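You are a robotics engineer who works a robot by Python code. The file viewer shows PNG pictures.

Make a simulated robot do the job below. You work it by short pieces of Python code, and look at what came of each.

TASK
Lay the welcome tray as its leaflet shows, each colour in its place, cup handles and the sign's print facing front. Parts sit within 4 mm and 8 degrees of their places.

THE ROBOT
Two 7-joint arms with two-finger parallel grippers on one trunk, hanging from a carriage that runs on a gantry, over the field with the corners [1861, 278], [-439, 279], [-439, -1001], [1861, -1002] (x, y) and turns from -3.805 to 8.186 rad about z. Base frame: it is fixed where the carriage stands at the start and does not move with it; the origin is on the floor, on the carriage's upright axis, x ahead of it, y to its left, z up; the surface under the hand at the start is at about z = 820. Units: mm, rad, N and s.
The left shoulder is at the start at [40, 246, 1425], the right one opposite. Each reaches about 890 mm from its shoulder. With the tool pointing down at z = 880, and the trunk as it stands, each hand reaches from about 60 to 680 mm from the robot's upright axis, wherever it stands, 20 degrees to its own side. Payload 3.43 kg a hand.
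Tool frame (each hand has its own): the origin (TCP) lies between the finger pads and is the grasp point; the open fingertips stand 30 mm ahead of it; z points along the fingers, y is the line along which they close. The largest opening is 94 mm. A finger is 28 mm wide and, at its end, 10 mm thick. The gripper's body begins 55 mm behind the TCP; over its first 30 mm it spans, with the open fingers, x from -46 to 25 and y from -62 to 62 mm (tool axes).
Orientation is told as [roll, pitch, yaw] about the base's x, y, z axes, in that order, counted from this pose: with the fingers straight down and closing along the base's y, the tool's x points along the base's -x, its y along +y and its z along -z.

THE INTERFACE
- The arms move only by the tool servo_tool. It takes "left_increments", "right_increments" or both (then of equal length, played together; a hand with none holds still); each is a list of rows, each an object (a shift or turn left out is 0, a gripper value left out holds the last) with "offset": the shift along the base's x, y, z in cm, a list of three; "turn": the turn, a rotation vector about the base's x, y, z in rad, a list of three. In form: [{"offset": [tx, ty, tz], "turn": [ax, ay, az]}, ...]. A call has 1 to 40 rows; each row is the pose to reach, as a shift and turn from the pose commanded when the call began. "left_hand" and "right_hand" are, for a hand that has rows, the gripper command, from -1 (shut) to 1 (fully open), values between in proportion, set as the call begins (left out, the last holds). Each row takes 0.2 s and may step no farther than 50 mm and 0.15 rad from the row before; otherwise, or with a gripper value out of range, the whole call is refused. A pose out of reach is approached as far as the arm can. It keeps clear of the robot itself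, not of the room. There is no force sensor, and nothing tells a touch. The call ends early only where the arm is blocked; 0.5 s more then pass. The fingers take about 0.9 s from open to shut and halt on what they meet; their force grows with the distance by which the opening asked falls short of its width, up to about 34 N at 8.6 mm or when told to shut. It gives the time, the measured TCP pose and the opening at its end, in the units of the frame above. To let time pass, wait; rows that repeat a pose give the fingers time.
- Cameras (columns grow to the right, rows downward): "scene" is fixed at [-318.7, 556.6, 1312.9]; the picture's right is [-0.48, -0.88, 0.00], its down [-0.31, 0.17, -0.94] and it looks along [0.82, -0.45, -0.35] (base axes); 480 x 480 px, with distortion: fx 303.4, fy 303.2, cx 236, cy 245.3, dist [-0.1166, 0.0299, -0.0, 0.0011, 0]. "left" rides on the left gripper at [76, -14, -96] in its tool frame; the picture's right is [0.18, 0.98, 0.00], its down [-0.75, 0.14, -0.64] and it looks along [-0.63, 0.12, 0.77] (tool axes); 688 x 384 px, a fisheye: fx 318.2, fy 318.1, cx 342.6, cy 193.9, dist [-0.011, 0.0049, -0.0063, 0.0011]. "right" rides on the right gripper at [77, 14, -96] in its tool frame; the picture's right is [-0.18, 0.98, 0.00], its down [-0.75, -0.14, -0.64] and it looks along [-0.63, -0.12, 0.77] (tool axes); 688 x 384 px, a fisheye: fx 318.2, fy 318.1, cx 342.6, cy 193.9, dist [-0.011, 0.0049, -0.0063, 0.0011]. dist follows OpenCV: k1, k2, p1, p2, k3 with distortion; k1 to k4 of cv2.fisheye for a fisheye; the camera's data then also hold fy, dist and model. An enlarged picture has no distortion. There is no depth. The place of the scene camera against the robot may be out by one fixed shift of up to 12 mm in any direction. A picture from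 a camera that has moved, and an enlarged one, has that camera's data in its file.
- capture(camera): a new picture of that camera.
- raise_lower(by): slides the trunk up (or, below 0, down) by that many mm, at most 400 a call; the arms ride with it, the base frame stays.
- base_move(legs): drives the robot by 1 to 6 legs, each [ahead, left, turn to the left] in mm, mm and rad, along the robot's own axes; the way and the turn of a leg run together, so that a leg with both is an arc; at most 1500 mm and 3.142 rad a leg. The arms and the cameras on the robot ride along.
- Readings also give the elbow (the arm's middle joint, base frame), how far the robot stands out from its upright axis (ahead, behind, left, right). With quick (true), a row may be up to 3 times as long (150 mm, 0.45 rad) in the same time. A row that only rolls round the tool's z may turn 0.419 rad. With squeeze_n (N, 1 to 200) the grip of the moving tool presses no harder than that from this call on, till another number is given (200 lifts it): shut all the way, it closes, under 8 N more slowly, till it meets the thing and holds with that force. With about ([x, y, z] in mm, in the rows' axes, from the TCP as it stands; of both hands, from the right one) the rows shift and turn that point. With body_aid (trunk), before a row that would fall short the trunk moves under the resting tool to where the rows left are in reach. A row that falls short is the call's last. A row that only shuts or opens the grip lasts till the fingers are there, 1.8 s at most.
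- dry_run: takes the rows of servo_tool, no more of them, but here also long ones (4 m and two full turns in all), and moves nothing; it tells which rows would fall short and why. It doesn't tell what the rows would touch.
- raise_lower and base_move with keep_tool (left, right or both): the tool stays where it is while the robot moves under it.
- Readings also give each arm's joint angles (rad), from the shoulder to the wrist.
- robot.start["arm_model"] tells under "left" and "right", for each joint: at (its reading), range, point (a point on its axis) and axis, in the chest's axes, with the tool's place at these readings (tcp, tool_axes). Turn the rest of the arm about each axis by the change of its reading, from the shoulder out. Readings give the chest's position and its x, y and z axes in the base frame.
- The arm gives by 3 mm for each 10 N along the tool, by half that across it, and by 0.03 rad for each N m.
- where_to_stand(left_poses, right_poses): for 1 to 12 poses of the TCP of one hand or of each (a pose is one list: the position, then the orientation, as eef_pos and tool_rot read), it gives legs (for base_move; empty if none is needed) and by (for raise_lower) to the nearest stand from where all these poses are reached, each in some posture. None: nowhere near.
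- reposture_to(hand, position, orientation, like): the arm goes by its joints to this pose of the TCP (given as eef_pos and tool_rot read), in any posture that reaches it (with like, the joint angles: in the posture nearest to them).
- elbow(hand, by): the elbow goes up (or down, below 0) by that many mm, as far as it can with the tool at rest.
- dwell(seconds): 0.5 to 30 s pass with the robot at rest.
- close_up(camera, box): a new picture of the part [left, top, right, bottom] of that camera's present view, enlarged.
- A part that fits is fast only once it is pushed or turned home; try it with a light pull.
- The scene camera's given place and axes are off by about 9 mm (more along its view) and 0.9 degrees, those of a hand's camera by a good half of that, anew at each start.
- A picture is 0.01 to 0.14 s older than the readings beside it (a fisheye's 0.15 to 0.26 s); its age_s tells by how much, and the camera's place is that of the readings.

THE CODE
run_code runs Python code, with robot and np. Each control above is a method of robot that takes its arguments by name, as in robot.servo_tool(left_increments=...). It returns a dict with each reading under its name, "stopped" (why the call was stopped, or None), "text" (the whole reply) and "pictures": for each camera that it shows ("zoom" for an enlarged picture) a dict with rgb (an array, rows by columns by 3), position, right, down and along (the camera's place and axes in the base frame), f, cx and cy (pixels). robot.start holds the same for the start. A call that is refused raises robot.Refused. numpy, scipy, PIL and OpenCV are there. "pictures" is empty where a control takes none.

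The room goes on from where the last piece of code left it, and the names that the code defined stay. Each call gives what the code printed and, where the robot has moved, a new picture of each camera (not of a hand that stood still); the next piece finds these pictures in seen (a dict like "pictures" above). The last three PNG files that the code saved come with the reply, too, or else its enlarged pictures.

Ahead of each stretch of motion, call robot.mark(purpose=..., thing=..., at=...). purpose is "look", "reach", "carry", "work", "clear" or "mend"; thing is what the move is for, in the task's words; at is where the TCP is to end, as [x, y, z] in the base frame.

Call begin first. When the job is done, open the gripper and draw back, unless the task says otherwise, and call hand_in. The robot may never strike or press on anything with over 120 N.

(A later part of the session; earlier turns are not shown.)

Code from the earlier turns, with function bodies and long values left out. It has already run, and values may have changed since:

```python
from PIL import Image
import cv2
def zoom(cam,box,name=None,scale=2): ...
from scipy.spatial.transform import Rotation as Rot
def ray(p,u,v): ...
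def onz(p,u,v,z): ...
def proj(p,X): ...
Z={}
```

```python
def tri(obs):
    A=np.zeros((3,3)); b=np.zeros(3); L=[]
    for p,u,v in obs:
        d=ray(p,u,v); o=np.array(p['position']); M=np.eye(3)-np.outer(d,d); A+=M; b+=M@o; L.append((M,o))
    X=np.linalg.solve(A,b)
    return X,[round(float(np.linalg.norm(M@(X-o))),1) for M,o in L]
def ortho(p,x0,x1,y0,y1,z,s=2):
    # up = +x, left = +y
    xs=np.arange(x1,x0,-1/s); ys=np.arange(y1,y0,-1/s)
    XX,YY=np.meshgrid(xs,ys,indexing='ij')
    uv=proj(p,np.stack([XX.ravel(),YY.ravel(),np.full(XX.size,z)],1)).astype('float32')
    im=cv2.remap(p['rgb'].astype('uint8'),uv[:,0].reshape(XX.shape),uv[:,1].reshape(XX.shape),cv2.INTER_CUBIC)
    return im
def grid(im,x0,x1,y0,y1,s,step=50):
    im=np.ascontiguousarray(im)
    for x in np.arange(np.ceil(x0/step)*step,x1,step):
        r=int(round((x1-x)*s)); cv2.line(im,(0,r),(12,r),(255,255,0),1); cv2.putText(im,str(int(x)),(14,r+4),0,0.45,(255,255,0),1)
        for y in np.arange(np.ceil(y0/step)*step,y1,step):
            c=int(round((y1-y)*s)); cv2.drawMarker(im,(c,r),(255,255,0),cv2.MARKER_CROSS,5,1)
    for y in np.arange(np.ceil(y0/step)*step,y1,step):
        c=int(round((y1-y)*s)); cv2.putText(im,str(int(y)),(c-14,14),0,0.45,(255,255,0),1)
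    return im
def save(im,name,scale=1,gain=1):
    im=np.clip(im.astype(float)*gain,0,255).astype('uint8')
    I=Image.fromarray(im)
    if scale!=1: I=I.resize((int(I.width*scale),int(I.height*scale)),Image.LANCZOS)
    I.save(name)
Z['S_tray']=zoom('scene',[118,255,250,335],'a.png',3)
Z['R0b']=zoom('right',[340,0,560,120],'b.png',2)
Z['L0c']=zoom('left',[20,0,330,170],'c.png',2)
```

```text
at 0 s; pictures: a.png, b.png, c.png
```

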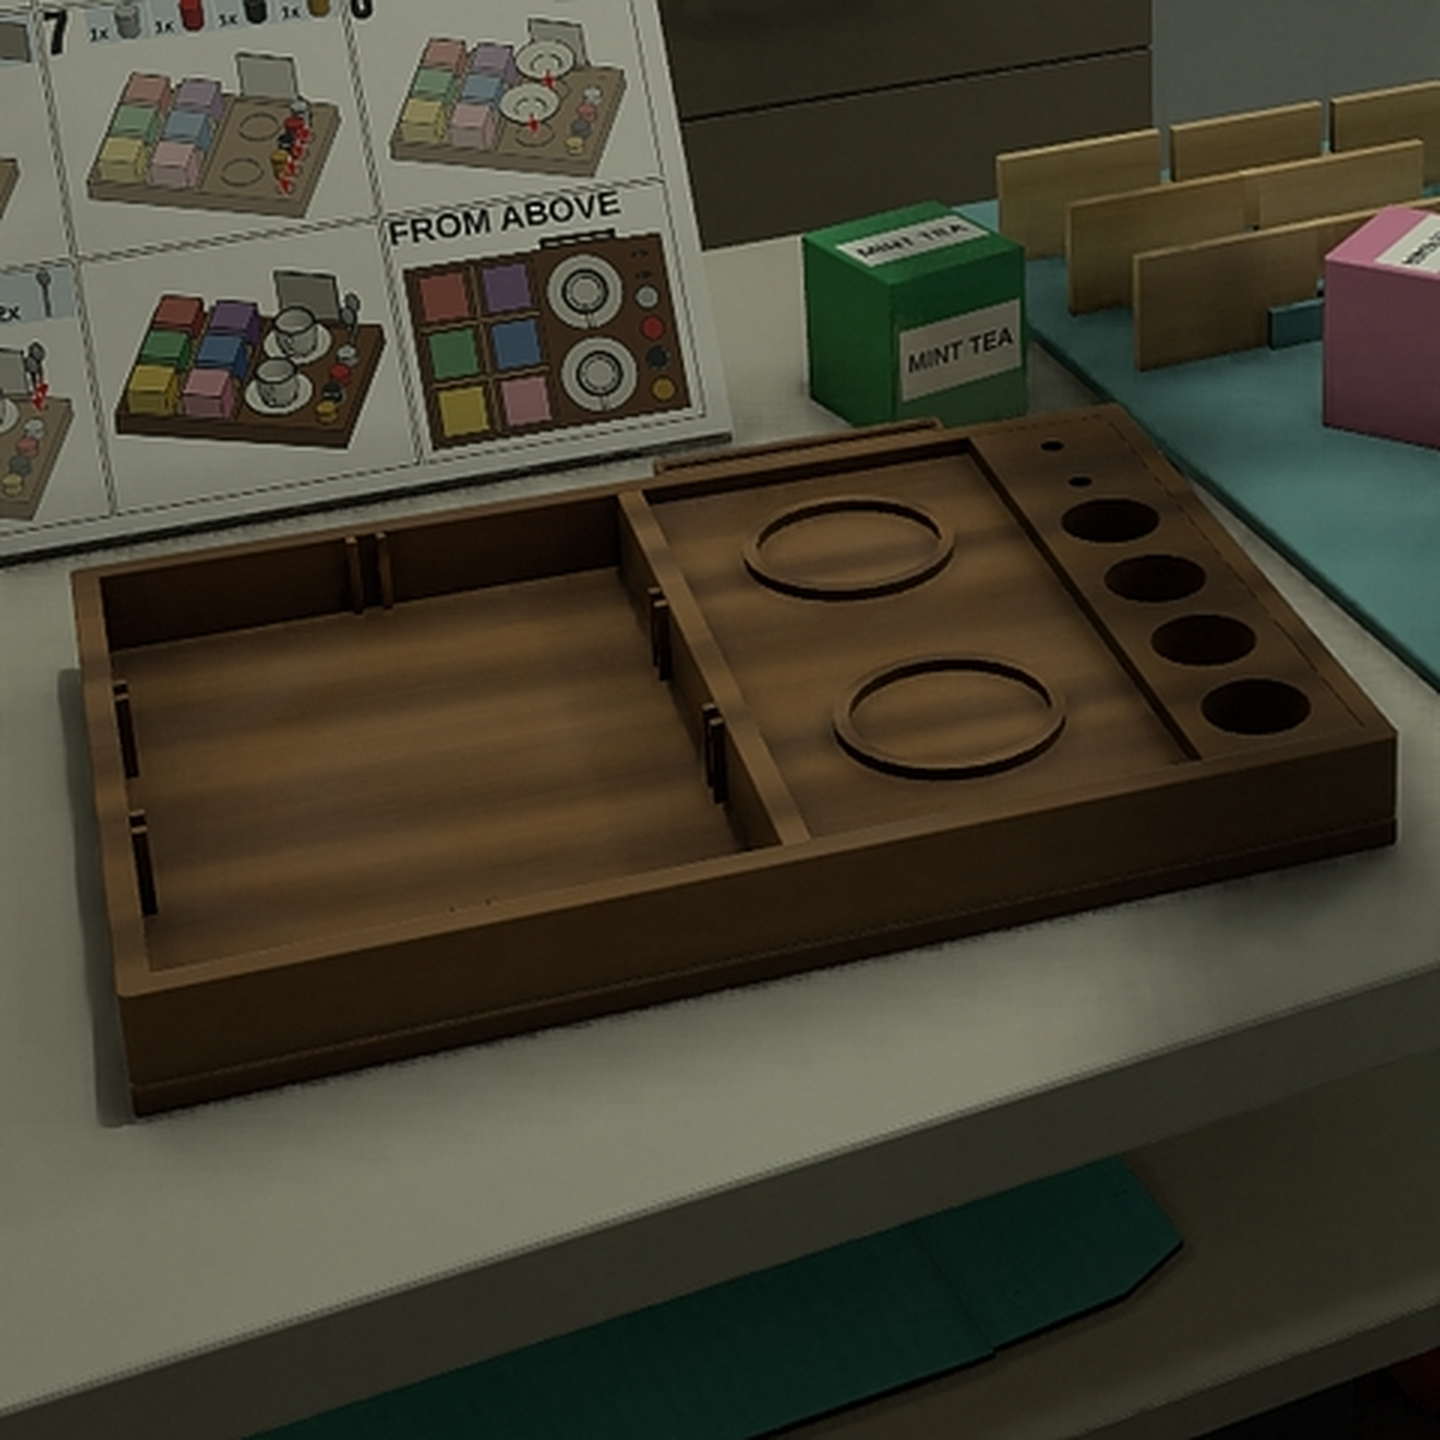

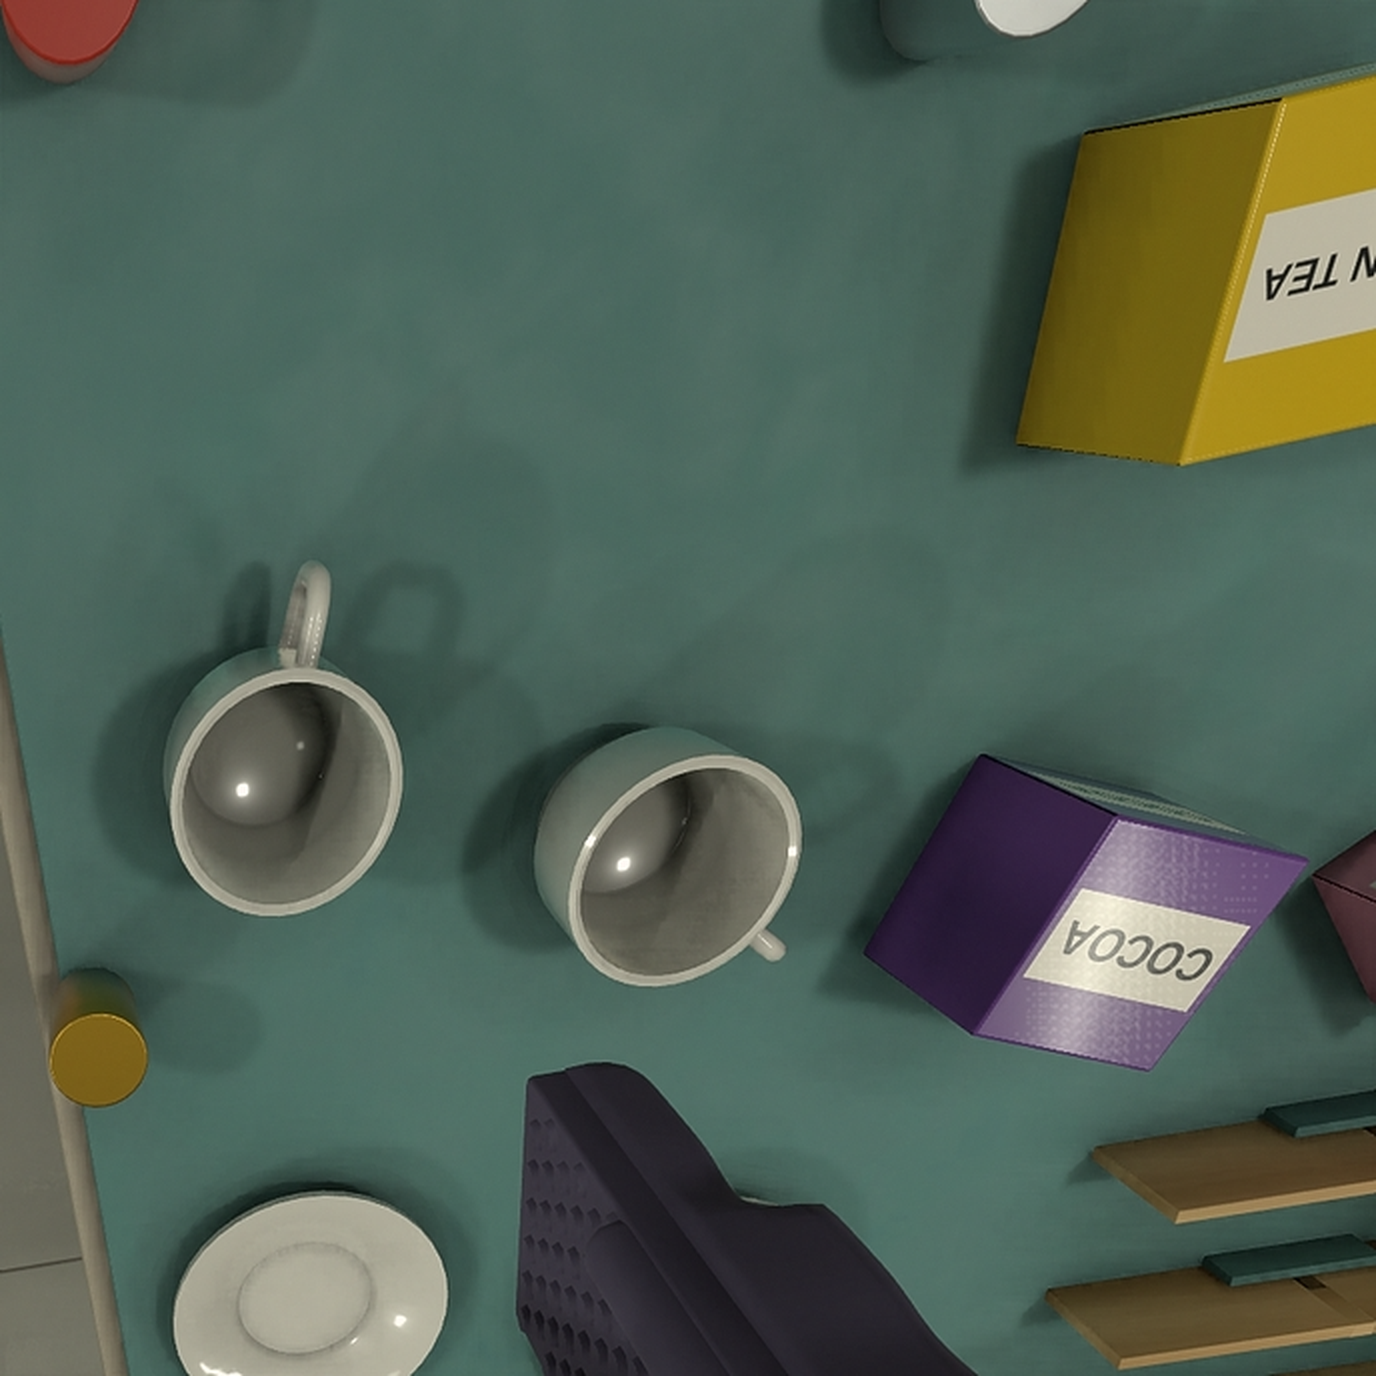

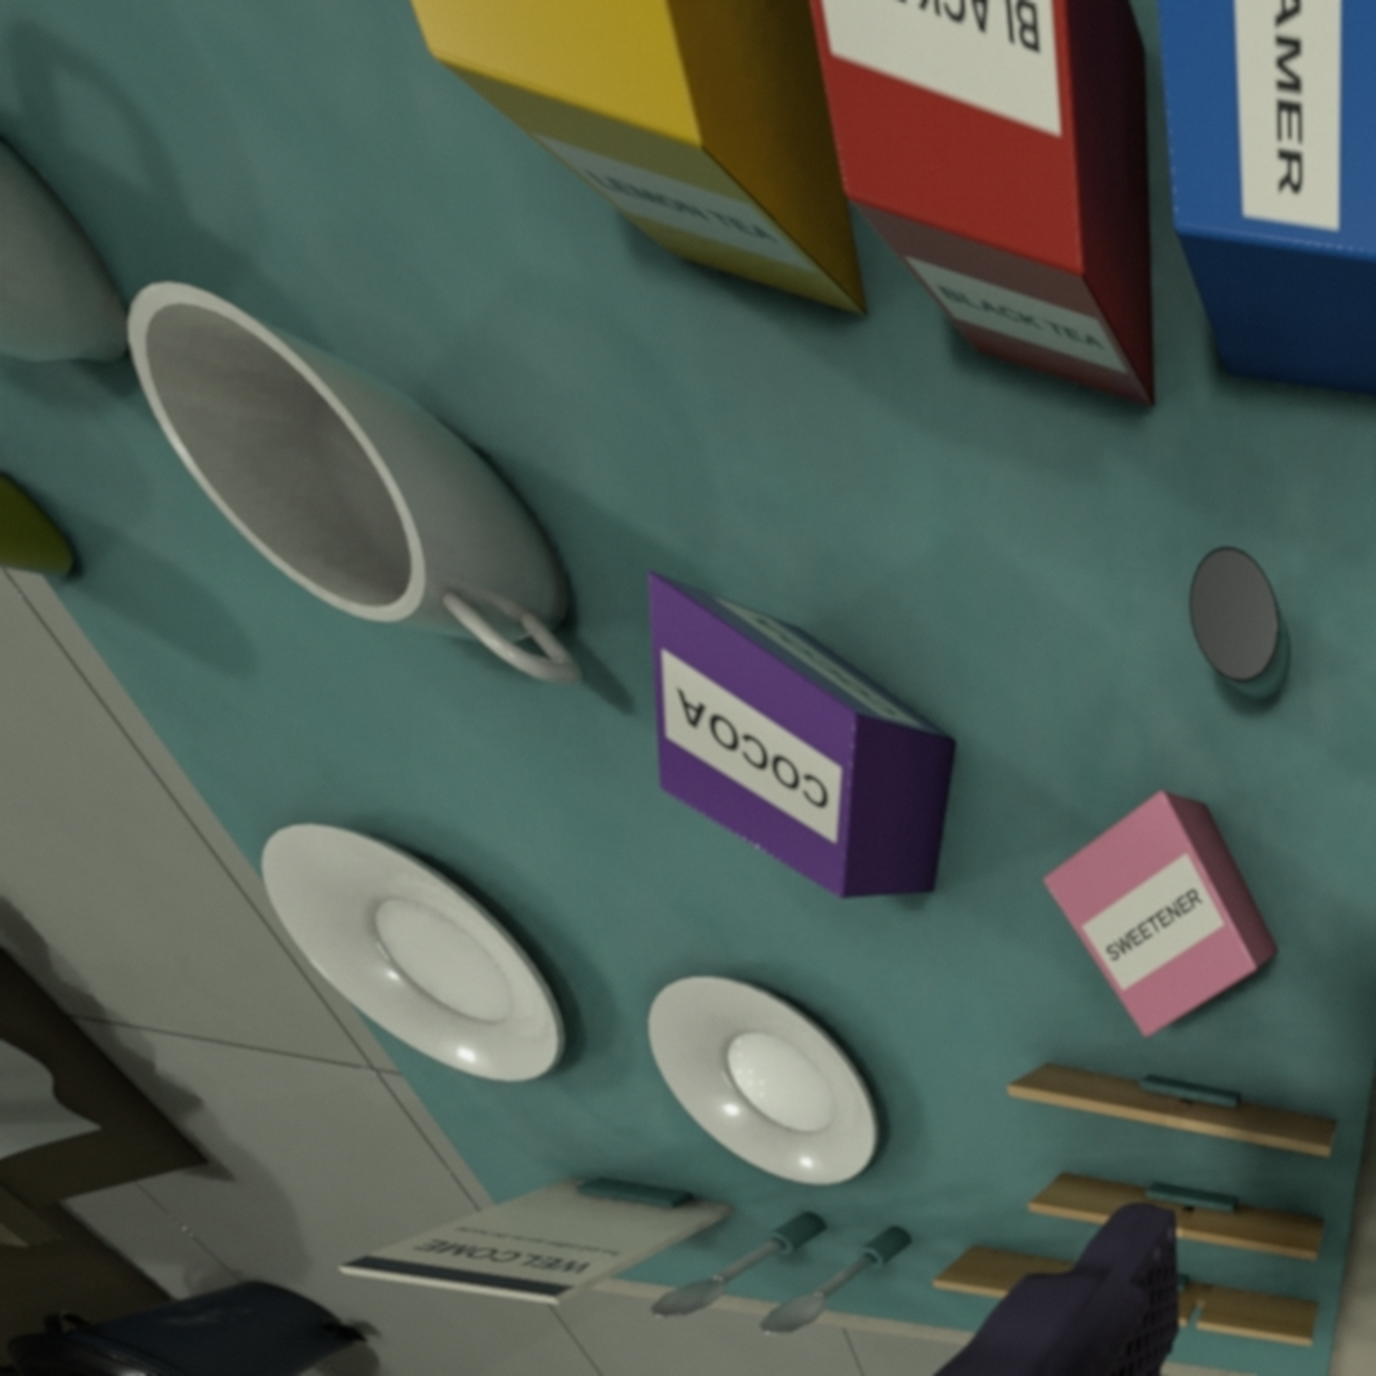

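```python
def P(k,u,v,s): return (Z[k],(u+.5)/s-.5,(v+.5)/s-.5)
pts={'tFL':[P('S_tray',118,993,3),P('L0a',1205,517,2)],
'tBL':[P('S_tray',71,570,3),P('L0a',622,1146,2)],
'h1':[P('S_tray',1051,446,3),P('L0a',153,915,2)],
'h2':[P('S_tray',1080,481,3),P('L0a',180,839,2)],
'coc1':[P('R0b',1118,817,2),P('L0c',651,572,2)],
'coc2':[P('R0b',1309,859,2),P('L0c',856,713,2)],
'coc3':[P('R0b',1149,1070,2),P('L0c',843,897,2)],
'coc4':[P('R0b',974,1034,2),P('L0c',661,787,2)],
'lem':[P('R0b',1182,464,2),P('L0c',430,51,2)],
'd1':[P('R0b',1178,1222,2),P('L0b',479,502,2)],
'd1b':[P('R0b',1096,1148,2),P('L0b',575,425,2)],
'd2':[P('R0b',1122,1366,2),P('L0b',530,786,2)],
}
for k,v in pts.items(): print(k,*[np.round(a,1) for a in tri(v)])
Z['R0a']['rgb'].shape
im=ortho(Z['R0a'],250,1000,-550,150,823,1.6); save(grid(im,250,1000,-550,150,1.6),'a.png',1,1.3)
im=ortho(Z['L0a'],300,900,0,600,855,2); save(grid(im,300,900,0,600,2),'b.png',1,1.5)
im=ortho(robot.start['pictures']['scene'],250,1000,-550,700,820,1); save(grid(im,250,1000,-550,700,1),'c.png',1,1.5)
```

```text
tFL [396.7 492.1 858.6] [2.5 2.5]
tBL [634.8 465.9 858.9] [3.7 3.7]
h1 [578.8 161.8 853.1] [1.6 1.6]
h2 [549.  165.  853.5] [1.5 1.5]
coc1 [ 534.9 -144.1  901.9] [1.9 1.9]
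coc2 [555.5 -92.2 901.4] [1.4 1.4]
coc3 [ 609.8 -114.   901.8] [1.2 1.2]
coc4 [ 588.3 -166.2  902.9] [1.7 1.7]
lem [ 458.8 -153.1  901.8] [2.5 2.5]
d1 [679.2 -73.5 883.7] [0.3 0.3]
d1b [676.  -73.2 837.9] [0.9 0.9]
d2 [738.1 -73.2 884.5] [0.6 0.6]
at 0 s; pictures: a.png, b.png, c.png
```

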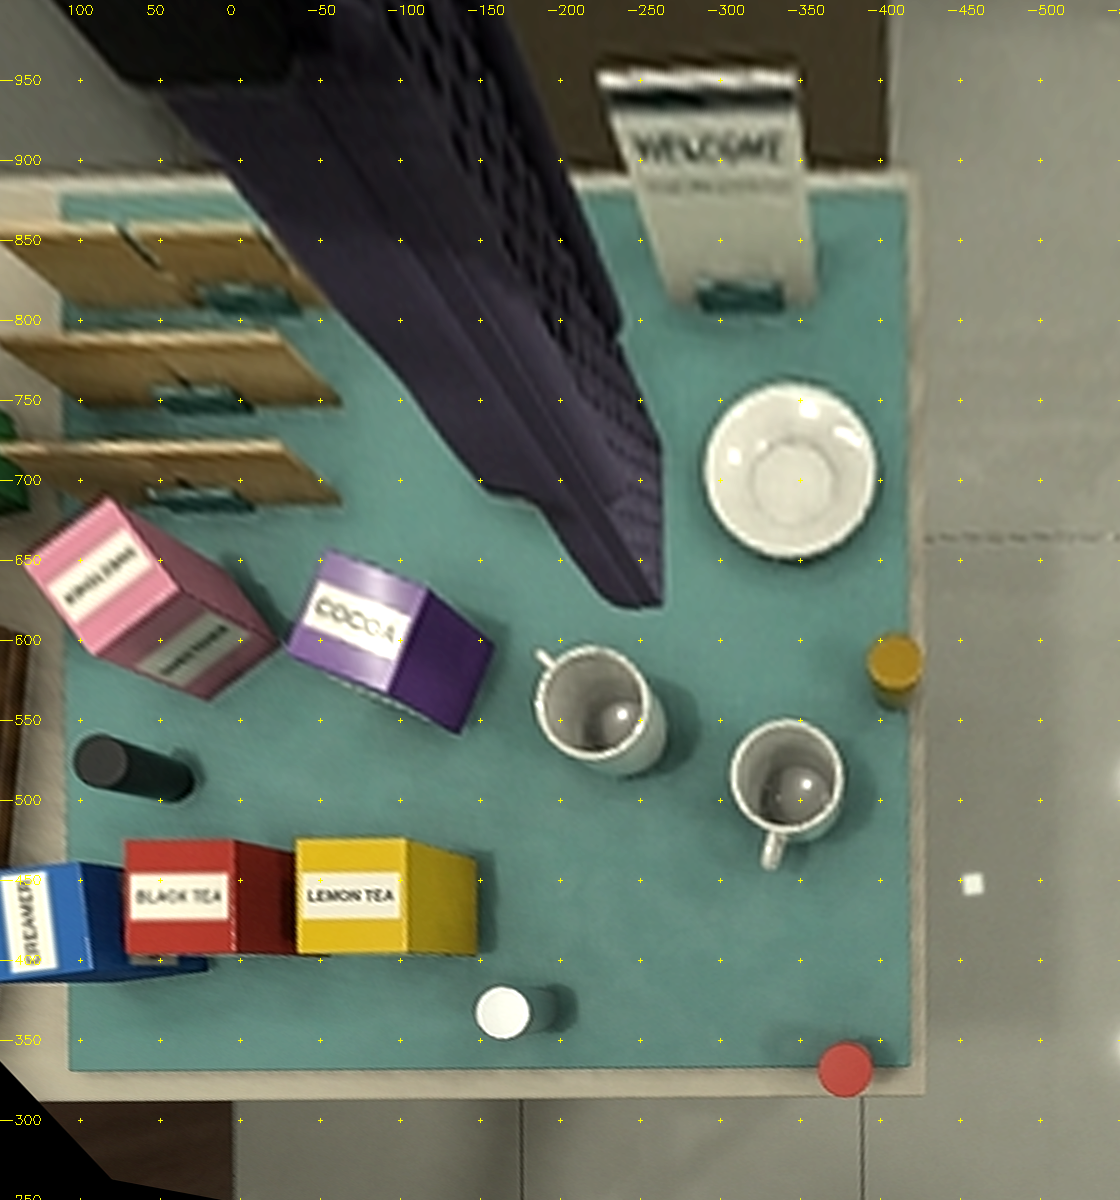

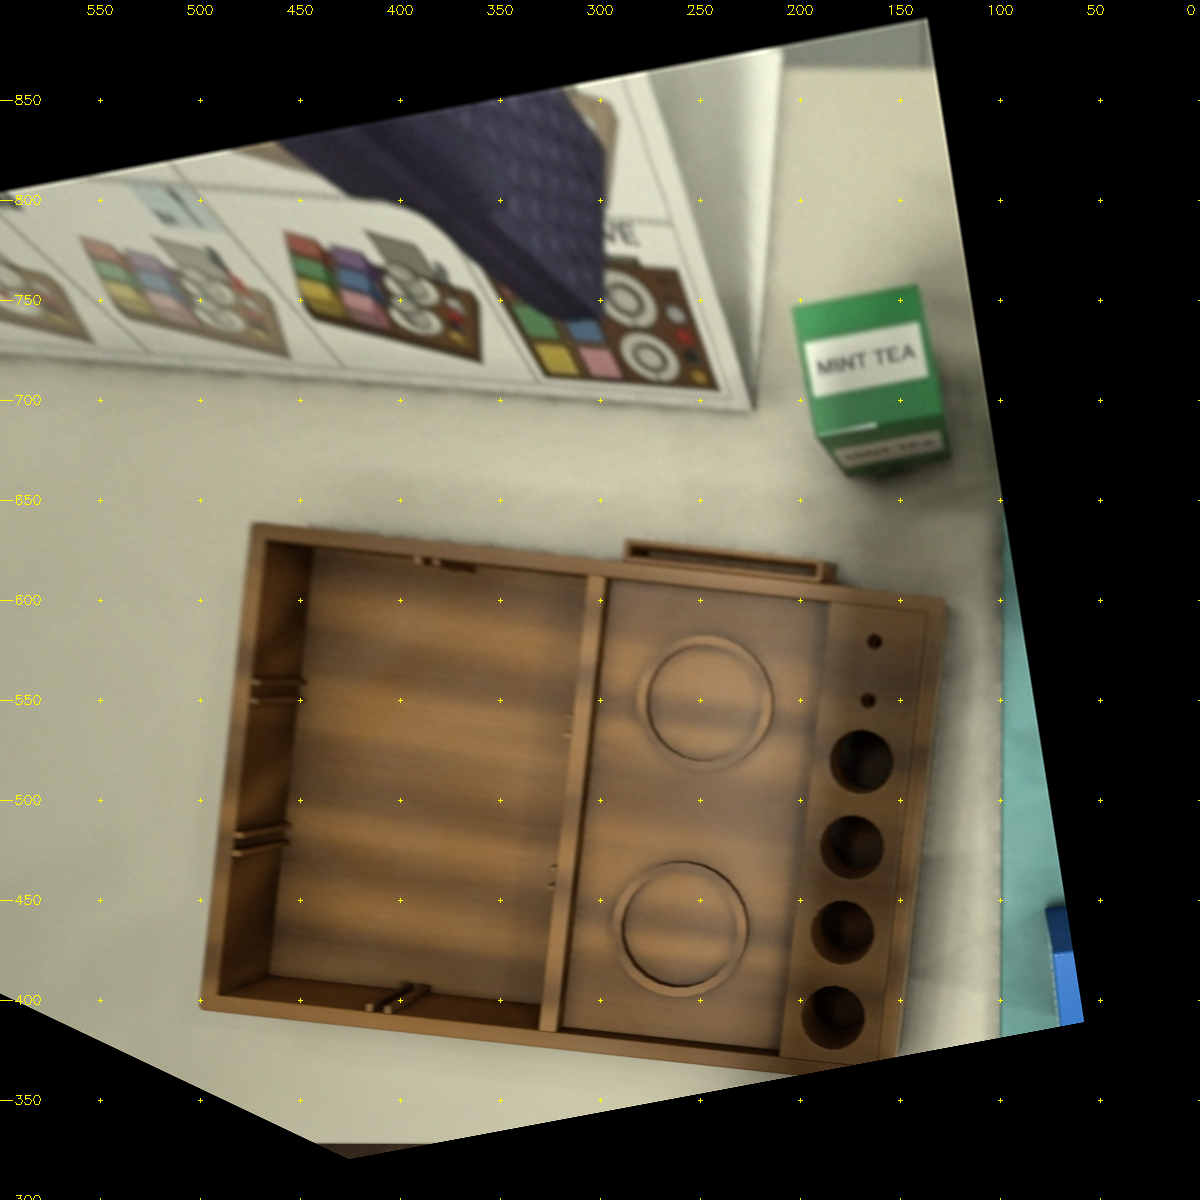

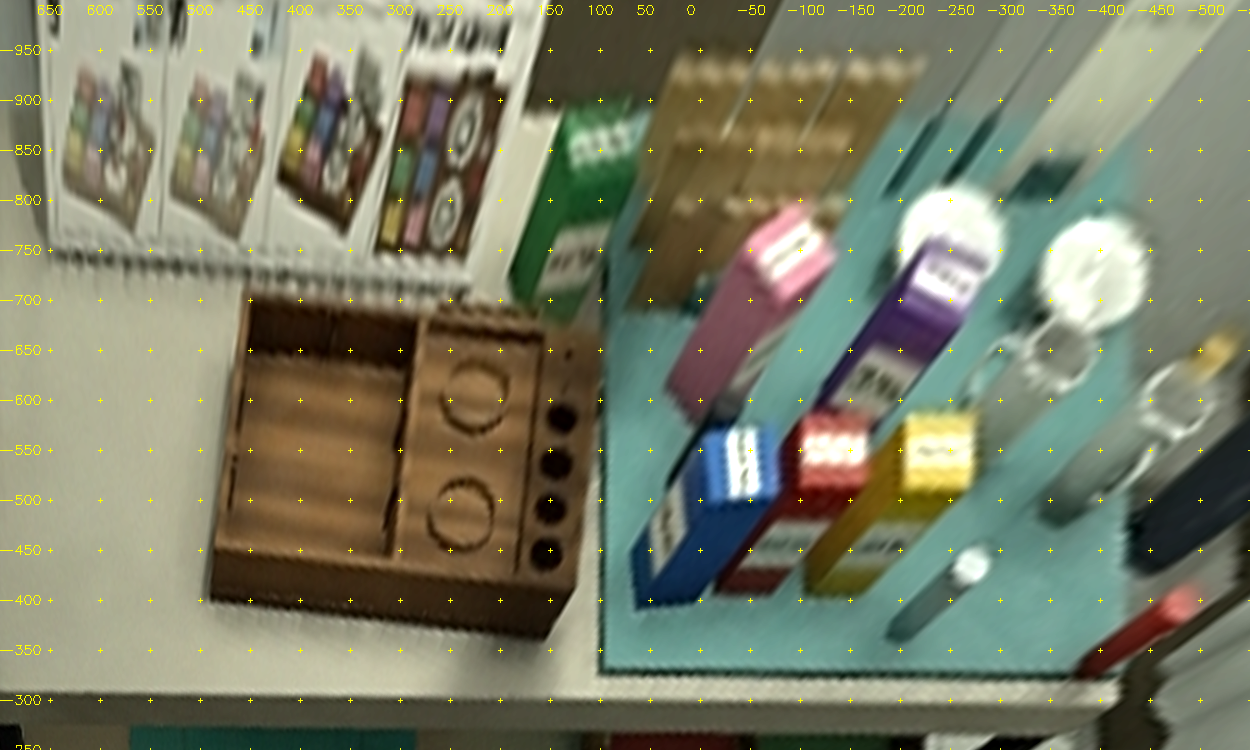

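```python
import time
from scipy.optimize import least_squares
from scipy import ndimage as ndi
CAL={c:np.zeros(7) for c in ['scene','left','right']}   # t(3) in cam axes, rotvec(3), focal scale
def Rc(p):
    R=np.stack([p['right'],p['down'],p['along']],1); U,_,Vt=np.linalg.svd(R); return U@Vt
def cal(p,c=None):
    c=CAL[p['cam']] if c is None else c
    R=Rc(p); q=dict(p); q['position']=np.array(p['position'])+R@c[:3]
    R2=R@Rot.from_rotvec(c[3:6]).as_matrix()
    q['right'],q['down'],q['along']=R2[:,0],R2[:,1],R2[:,2]
    q['f']=p['f']*(1+c[6])
    if 'fy' in p: q['fy']=p['fy']*(1+c[6])
    return q
CUR={c:dict(robot.start['pictures'][c],cam=c) for c in CAL}
ST={'n':0}
VIEWS=[]
def grab(cam,box):
    r=robot.close_up(camera=cam,box=[float(b) for b in box]); p=dict(r['pictures']['zoom']); p['cam']=cam; p['st']=ST['n']
    p['rgb']=p['rgb'].astype('uint8'); VIEWS.append(p); return p
def zat(cam,X,half):
    "enlarged picture about point(s) X with a margin of half mm"
    p=cal(CUR[cam]); X=np.atleast_2d(np.array(X,float)); uv=proj(p,X)
    d=np.linalg.norm(X.mean(0)-p['position']); m=half/d*p['f']
    H,W=p['rgb'].shape[:2]
    b=[uv[:,0].min()-m,uv[:,1].min()-m,uv[:,0].max()+m,uv[:,1].max()+m]
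    b=[max(0,b[0]),max(0,b[1]),min(W,b[2]),min(H,b[3])]
    if b[2]-b[0]<10 or b[3]-b[1]<10: return None
    return grab(cam,np.round(b))
for k,v in Z.items():
    v['cam']={'L':'left','R':'right','S':'scene'}[k[0]]; v['st']=0; v['rgb']=v['rgb'].astype('uint8'); VIEWS.append(v)
t=time.time()
a=zat('scene',[700,-20,860],90); print(time.time()-t,a['f'])
b=zat('scene',[700,-270,840],70)
c=zat('right',[690,-345,835],65)
save(a['rgb'],'a.png',2.5,1.4);save(b['rgb'],'b.png',2.5,1.4);save(c['rgb'],'c.png',1.5,1.2)
Z['Sdiv']=a;Z['Ssau']=b;Z['Rsau']=c
```

```text
0.8858335018157959 3301.2
at 0 s; pictures: a.png, b.png, c.png
```

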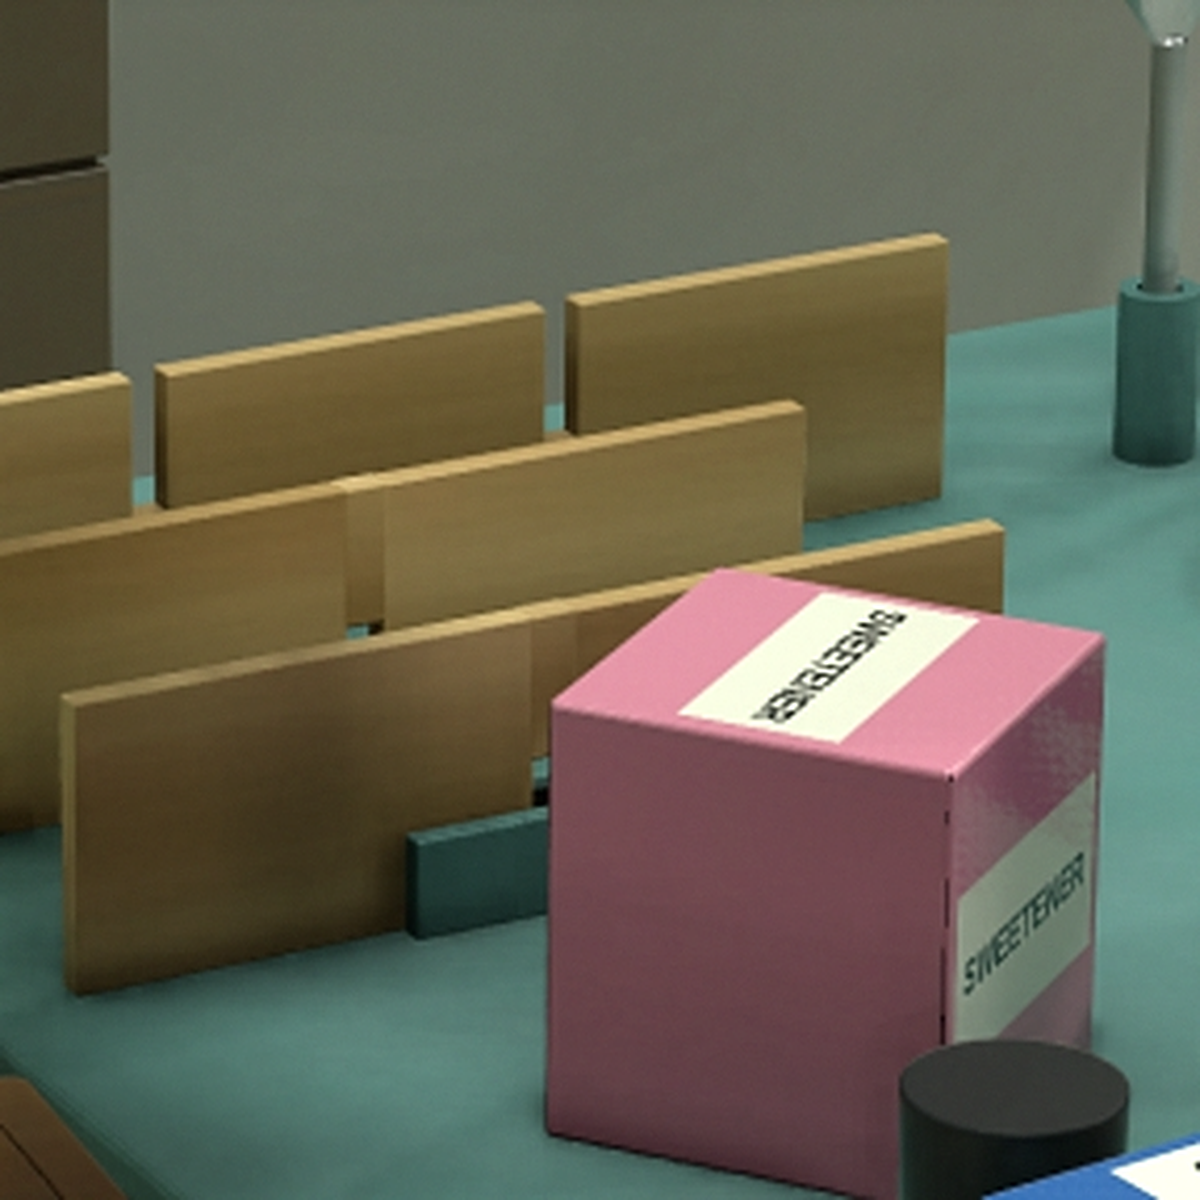

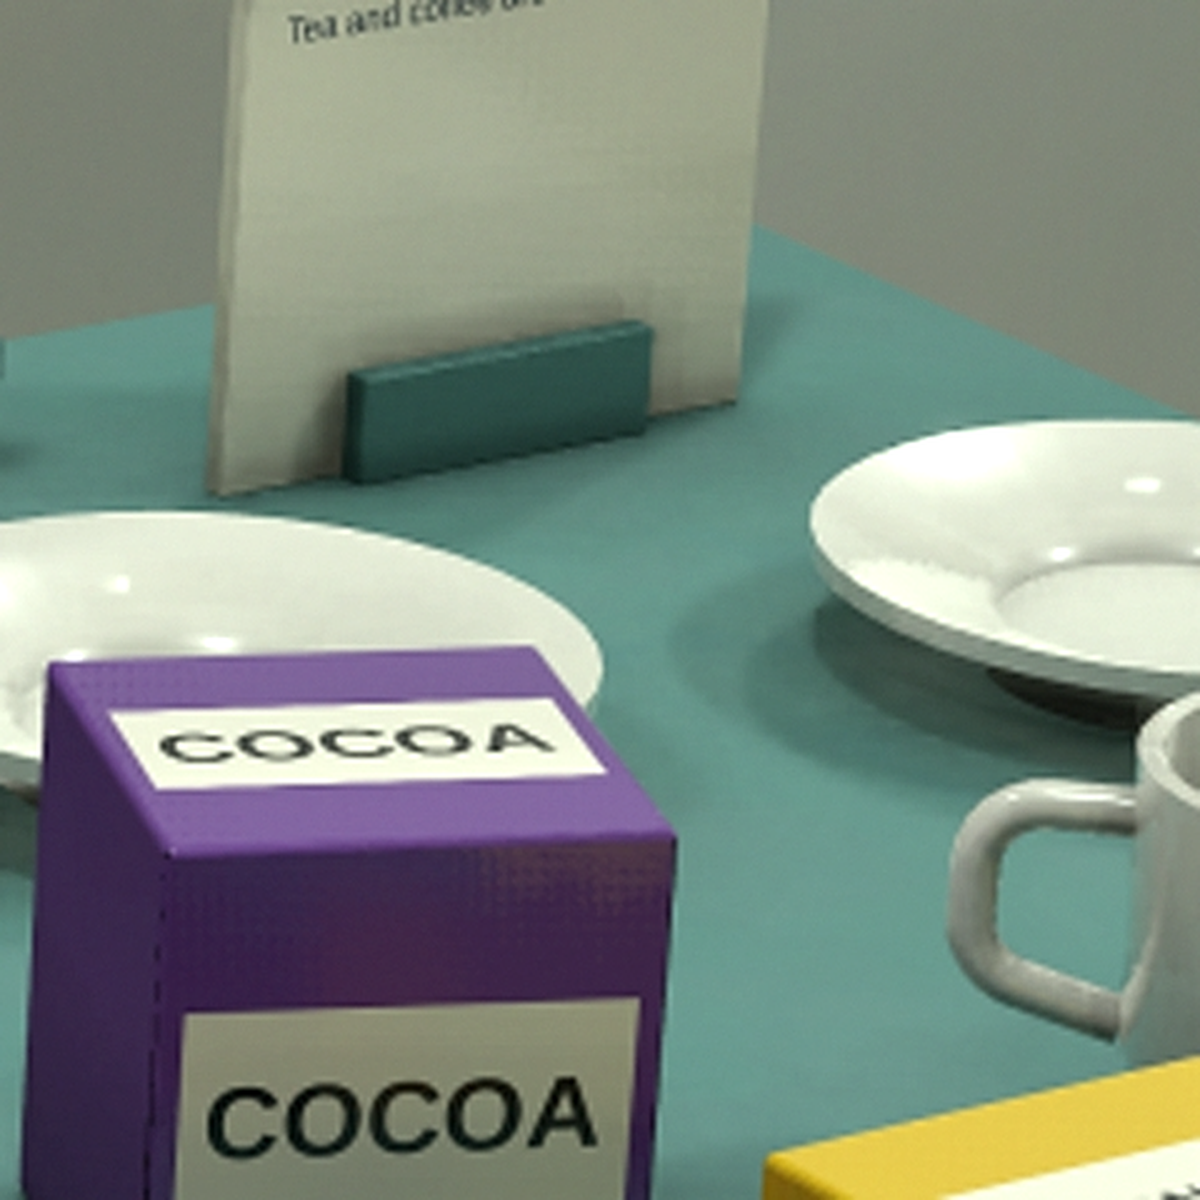

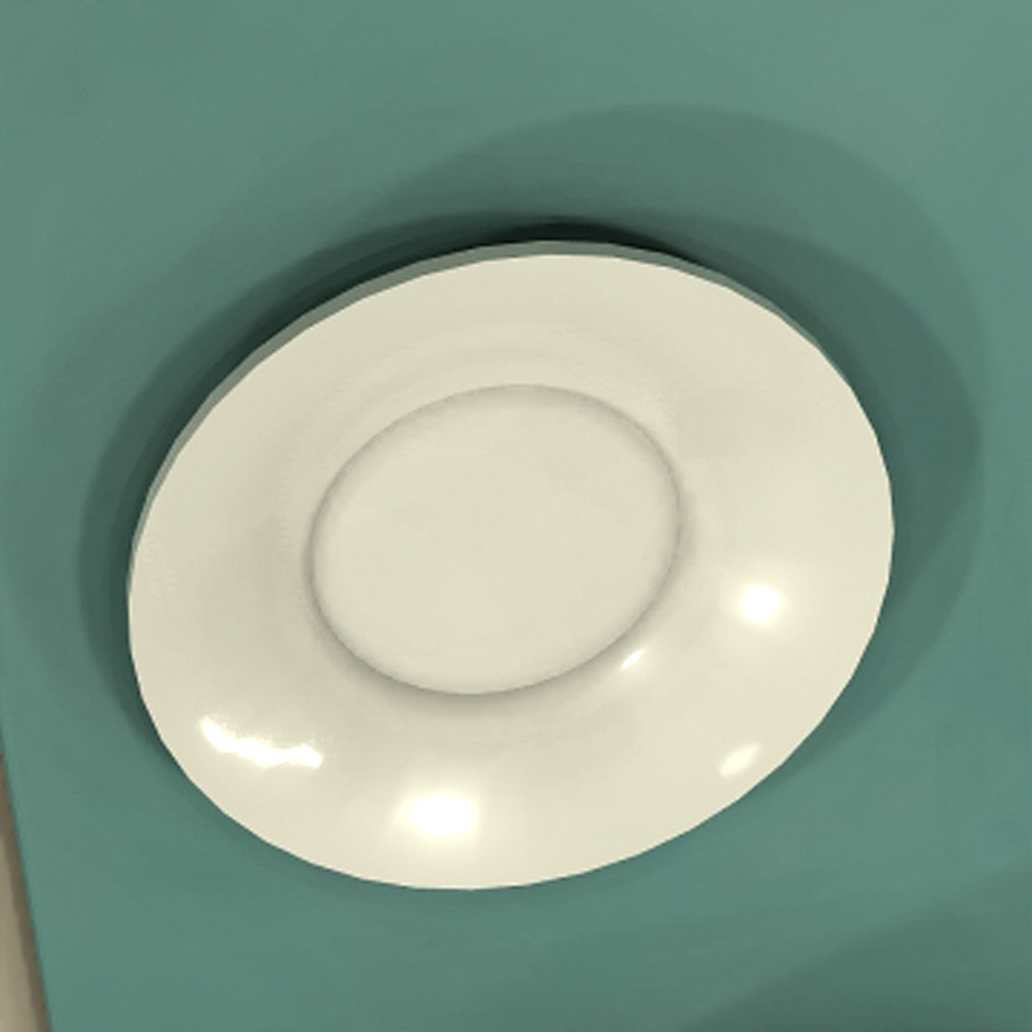

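```python
OBS=[]
def add(k,s,**kw):
    for n,(u,v) in kw.items(): OBS.append((n,Z[k],(u+.5)/s-.5,(v+.5)/s-.5))
add('S_tray',3,tFL=(118,993),tBL=(71,570),tBR=(1120,404),h1=(1051,446),h2=(1080,481),p1=(1110,520),p2=(1155,578),mBL=(803,235),mFL=(890,282),mFR=(1023,248),mBR=(934,201),d3TL=(1003,158),d2TL=(1073,208),d2BL=(1075,313))
add('L0a',2,tFL=(1205,517),tBL=(622,1146),tBR=(77,945),h1=(153,915),h2=(180,839),p1=(212,749),p2=(266,600),mFL=(147,1133),mFR=(38,1131),mBR=(39,1229),mBL=(137,1229))
add('L0b',2,d1TR=(476,479),d1TL=(1263,630),d1BR=(575,425),d1BL=(1279,566),d2TR=(528,767),d2TL=(1234,888),d2BR=(611,692),d2BL=(1249,806),d3TR=(294,956),d3TL=(1220,1100),d3BR=(392,871),pB=(814,360),pL=(1082,193))
add('Sdiv',2.5,d1TL=(76,702),d1TR=(1004,530),d1BL=(79,995),d2TR=(805,409),d3TR=(948,241),d3BR=(941,497),pL=(553,703),pB=(719,569),pR=(1105,637),pF=(951,775))
add('L0c',2,pF=(1163,792),pR=(1044,881),cFR=(651,572),cFL=(856,713),cBL=(843,897),cBR=(661,787),yBR=(430,51),yBL=(703,148))
add('Ssau',2.5,cBL=(49,662),cBR=(533,646),cFR=(677,835),cFL=(170,855),yBL=(765,1160))
add('R0b',2,cFR=(1118,817),cFL=(1309,859),cBL=(1149,1070),cBR=(974,1034),yBR=(1182,464),d1TR=(1174,1211),d1BR=(1094,1148),d2TR=(1118,1356),d2BR=(1047,1292))
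SIG={'scene':np.array([8,8,10,.01,.01,.01,.001]),'left':np.array([3,3,3,.005,.005,.005,.001]),'right':np.array([3,3,3,.005,.005,.005,.001])}
def ba_points():
    names=sorted({o[0] for o in OBS}); X0=np.array([tri([(cal(p),u,v) for n,p,u,v in OBS if n==k])[0] for k in names])
    cams=list(CAL)
    def res(x):
        C={c:x[7*i:7*i+7]*SIG[c] for i,c in enumerate(cams)}; X=x[21:].reshape(-1,3); r=[]; cache={}
        for n,p,u,v in OBS:
            if id(p) not in cache: cache[id(p)]=cal(p,C[p['cam']])
            q=cache[id(p)]; Xi=X[names.index(n)]; d=ray(q,u,v); e=Xi-q['position']; e=e-d*(e@d); r+=list(e/0.3)
        return np.r_[r,x[:21]]
    s=least_squares(res,np.r_[np.concatenate([CAL[c]/SIG[c] for c in cams]),X0.ravel()],loss='soft_l1')
    for i,c in enumerate(cams): CAL[c]=s.x[7*i:7*i+7]*SIG[c]; print(c,np.round(CAL[c],4))
    e=np.linalg.norm(s.fun[:-21].reshape(-1,3),axis=1)*.3; print('rms',np.sqrt((e**2).mean()),e.max())
    return dict(zip(names,s.x[21:].reshape(-1,3)))
PT=ba_points()
np.set_printoptions(suppress=True,linewidth=160)
for k,v in PT.items(): print(k,np.round(v,1))
```

```text
scene [ 9.59800e-01 -5.50610e+00  1.19972e+01  5.60000e-03 -4.50000e-03
 -5.80000e-03  0.00000e+00]
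left [ 4.8600e-01  8.8300e-02  3.1158e+00  2.0000e-04  4.0000e-04 -2.6000e-03
  1.0000e-04]
right [-5.8650e-01 -7.3480e-01 -3.3016e+00  0.0000e+00  2.4000e-03  4.0000e-03
 -2.0000e-04]
rms 0.2529506317662835 0.8395807845216017
cBL [ 610.6 -110.8  902.9]
cBR [ 589.5 -163.   903. ]
cFL [556.3 -89.1 902.3]
cFR [ 535.7 -141.2  902.2]
d1BL [677.3  82.7 838.2]
d1BR [676.4 -70.7 839.3]
d1TL [676.2  83.  883.9]
d1TR [676.2 -71.4 883.3]
d2BL [735.5  82.6 840.5]
d2BR [735.6 -70.8 840.8]
d2TL [735.8  82.8 883.4]
d2TR [735.  -71.2 884.1]
d3BR [ 795.5 -133.9  839.2]
d3TL [794.1  86.  885.4]
d3TR [ 794.8 -133.9  884.5]
h1 [580.5 161.3 865.1]
h2 [551.8 164.1 865.2]
mBL [724.7 193.3 896. ]
mBR [735.7 137.9 895.7]
mFL [669.5 181.9 895.4]
mFR [679.7 126.6 894.5]
p1 [522.1 167.4 865. ]
p2 [480.5 172.1 864.7]
pB [637.8   0.5 902.4]
pF [557.3  11.1 901.9]
pL [604.1  45.8 902.2]
pR [591.1 -34.5 901.8]
tBL [635.7 460.8 866. ]
tBR [598.3 128.5 866.4]
tFL [402.1 485.5 864.7]
yBL [460.2 -93.9 901.4]
yBR [ 459.6 -150.5  901.9]
at 0 s; pictures: none, as the robot has not moved
```

```python
h=np.pi/2
for yw in (h,-h):
    L=[[797,-24,890,0,0,yw],[797,-24,990,0,0,yw],[510,385,890,0,0,-.1],[472,389,890,0,0,yw-.1],[431,-122,900,0,0,0],[410,45,900,0,0,yw],[702,160,900,0,0,.2],[440,430,900,0,0,-.1],[590,420,900,0,0,-.1]]
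    r=robot.where_to_stand(left_poses=L); print(r['text'])
    Rr=[[797,-315,960,0,0,yw],[797,-315,1030,0,0,yw],[618,235,960,0,0,yw-.1],[335,-380,890,0,0,0],[395,181,890,0,0,0],[800,-170,930,0,0,yw],[580,161,930,0,0,yw],[550,245,900,0,0,0],[437,257,900,0,0,0]]
    r=robot.where_to_stand(right_poses=Rr); print(r['text'])
    r=robot.where_to_stand(left_poses=L,right_poses=Rr); print(r['text'])
s=cal(CUR['scene'])
Z['Sleaf']=grab('scene',[50,185,190,300]); save(Z['Sleaf']['rgb'],'a.png',2,1.2)
Z['Lleaf']=grab('left',[400,90,630,340]); save(Z['Lleaf']['rgb'],'b.png',1.5,1.2)
```

```text
legs: [[300.0, -75.0, 0.0]]
by: -100.0
legs: [[225.0, 75.0, 0.0], [0.0, 0.0, 0.262]]
by: 0.0
legs: None
by: None
legs: [[300.0, -75.0, 0.0]]
by: -100.0
legs: [[225.0, 75.0, 0.0], [0.0, 0.0, 0.262]]
by: 0.0
legs: None
by: None
at 0 s; pictures: scene, a.png, b.png
```

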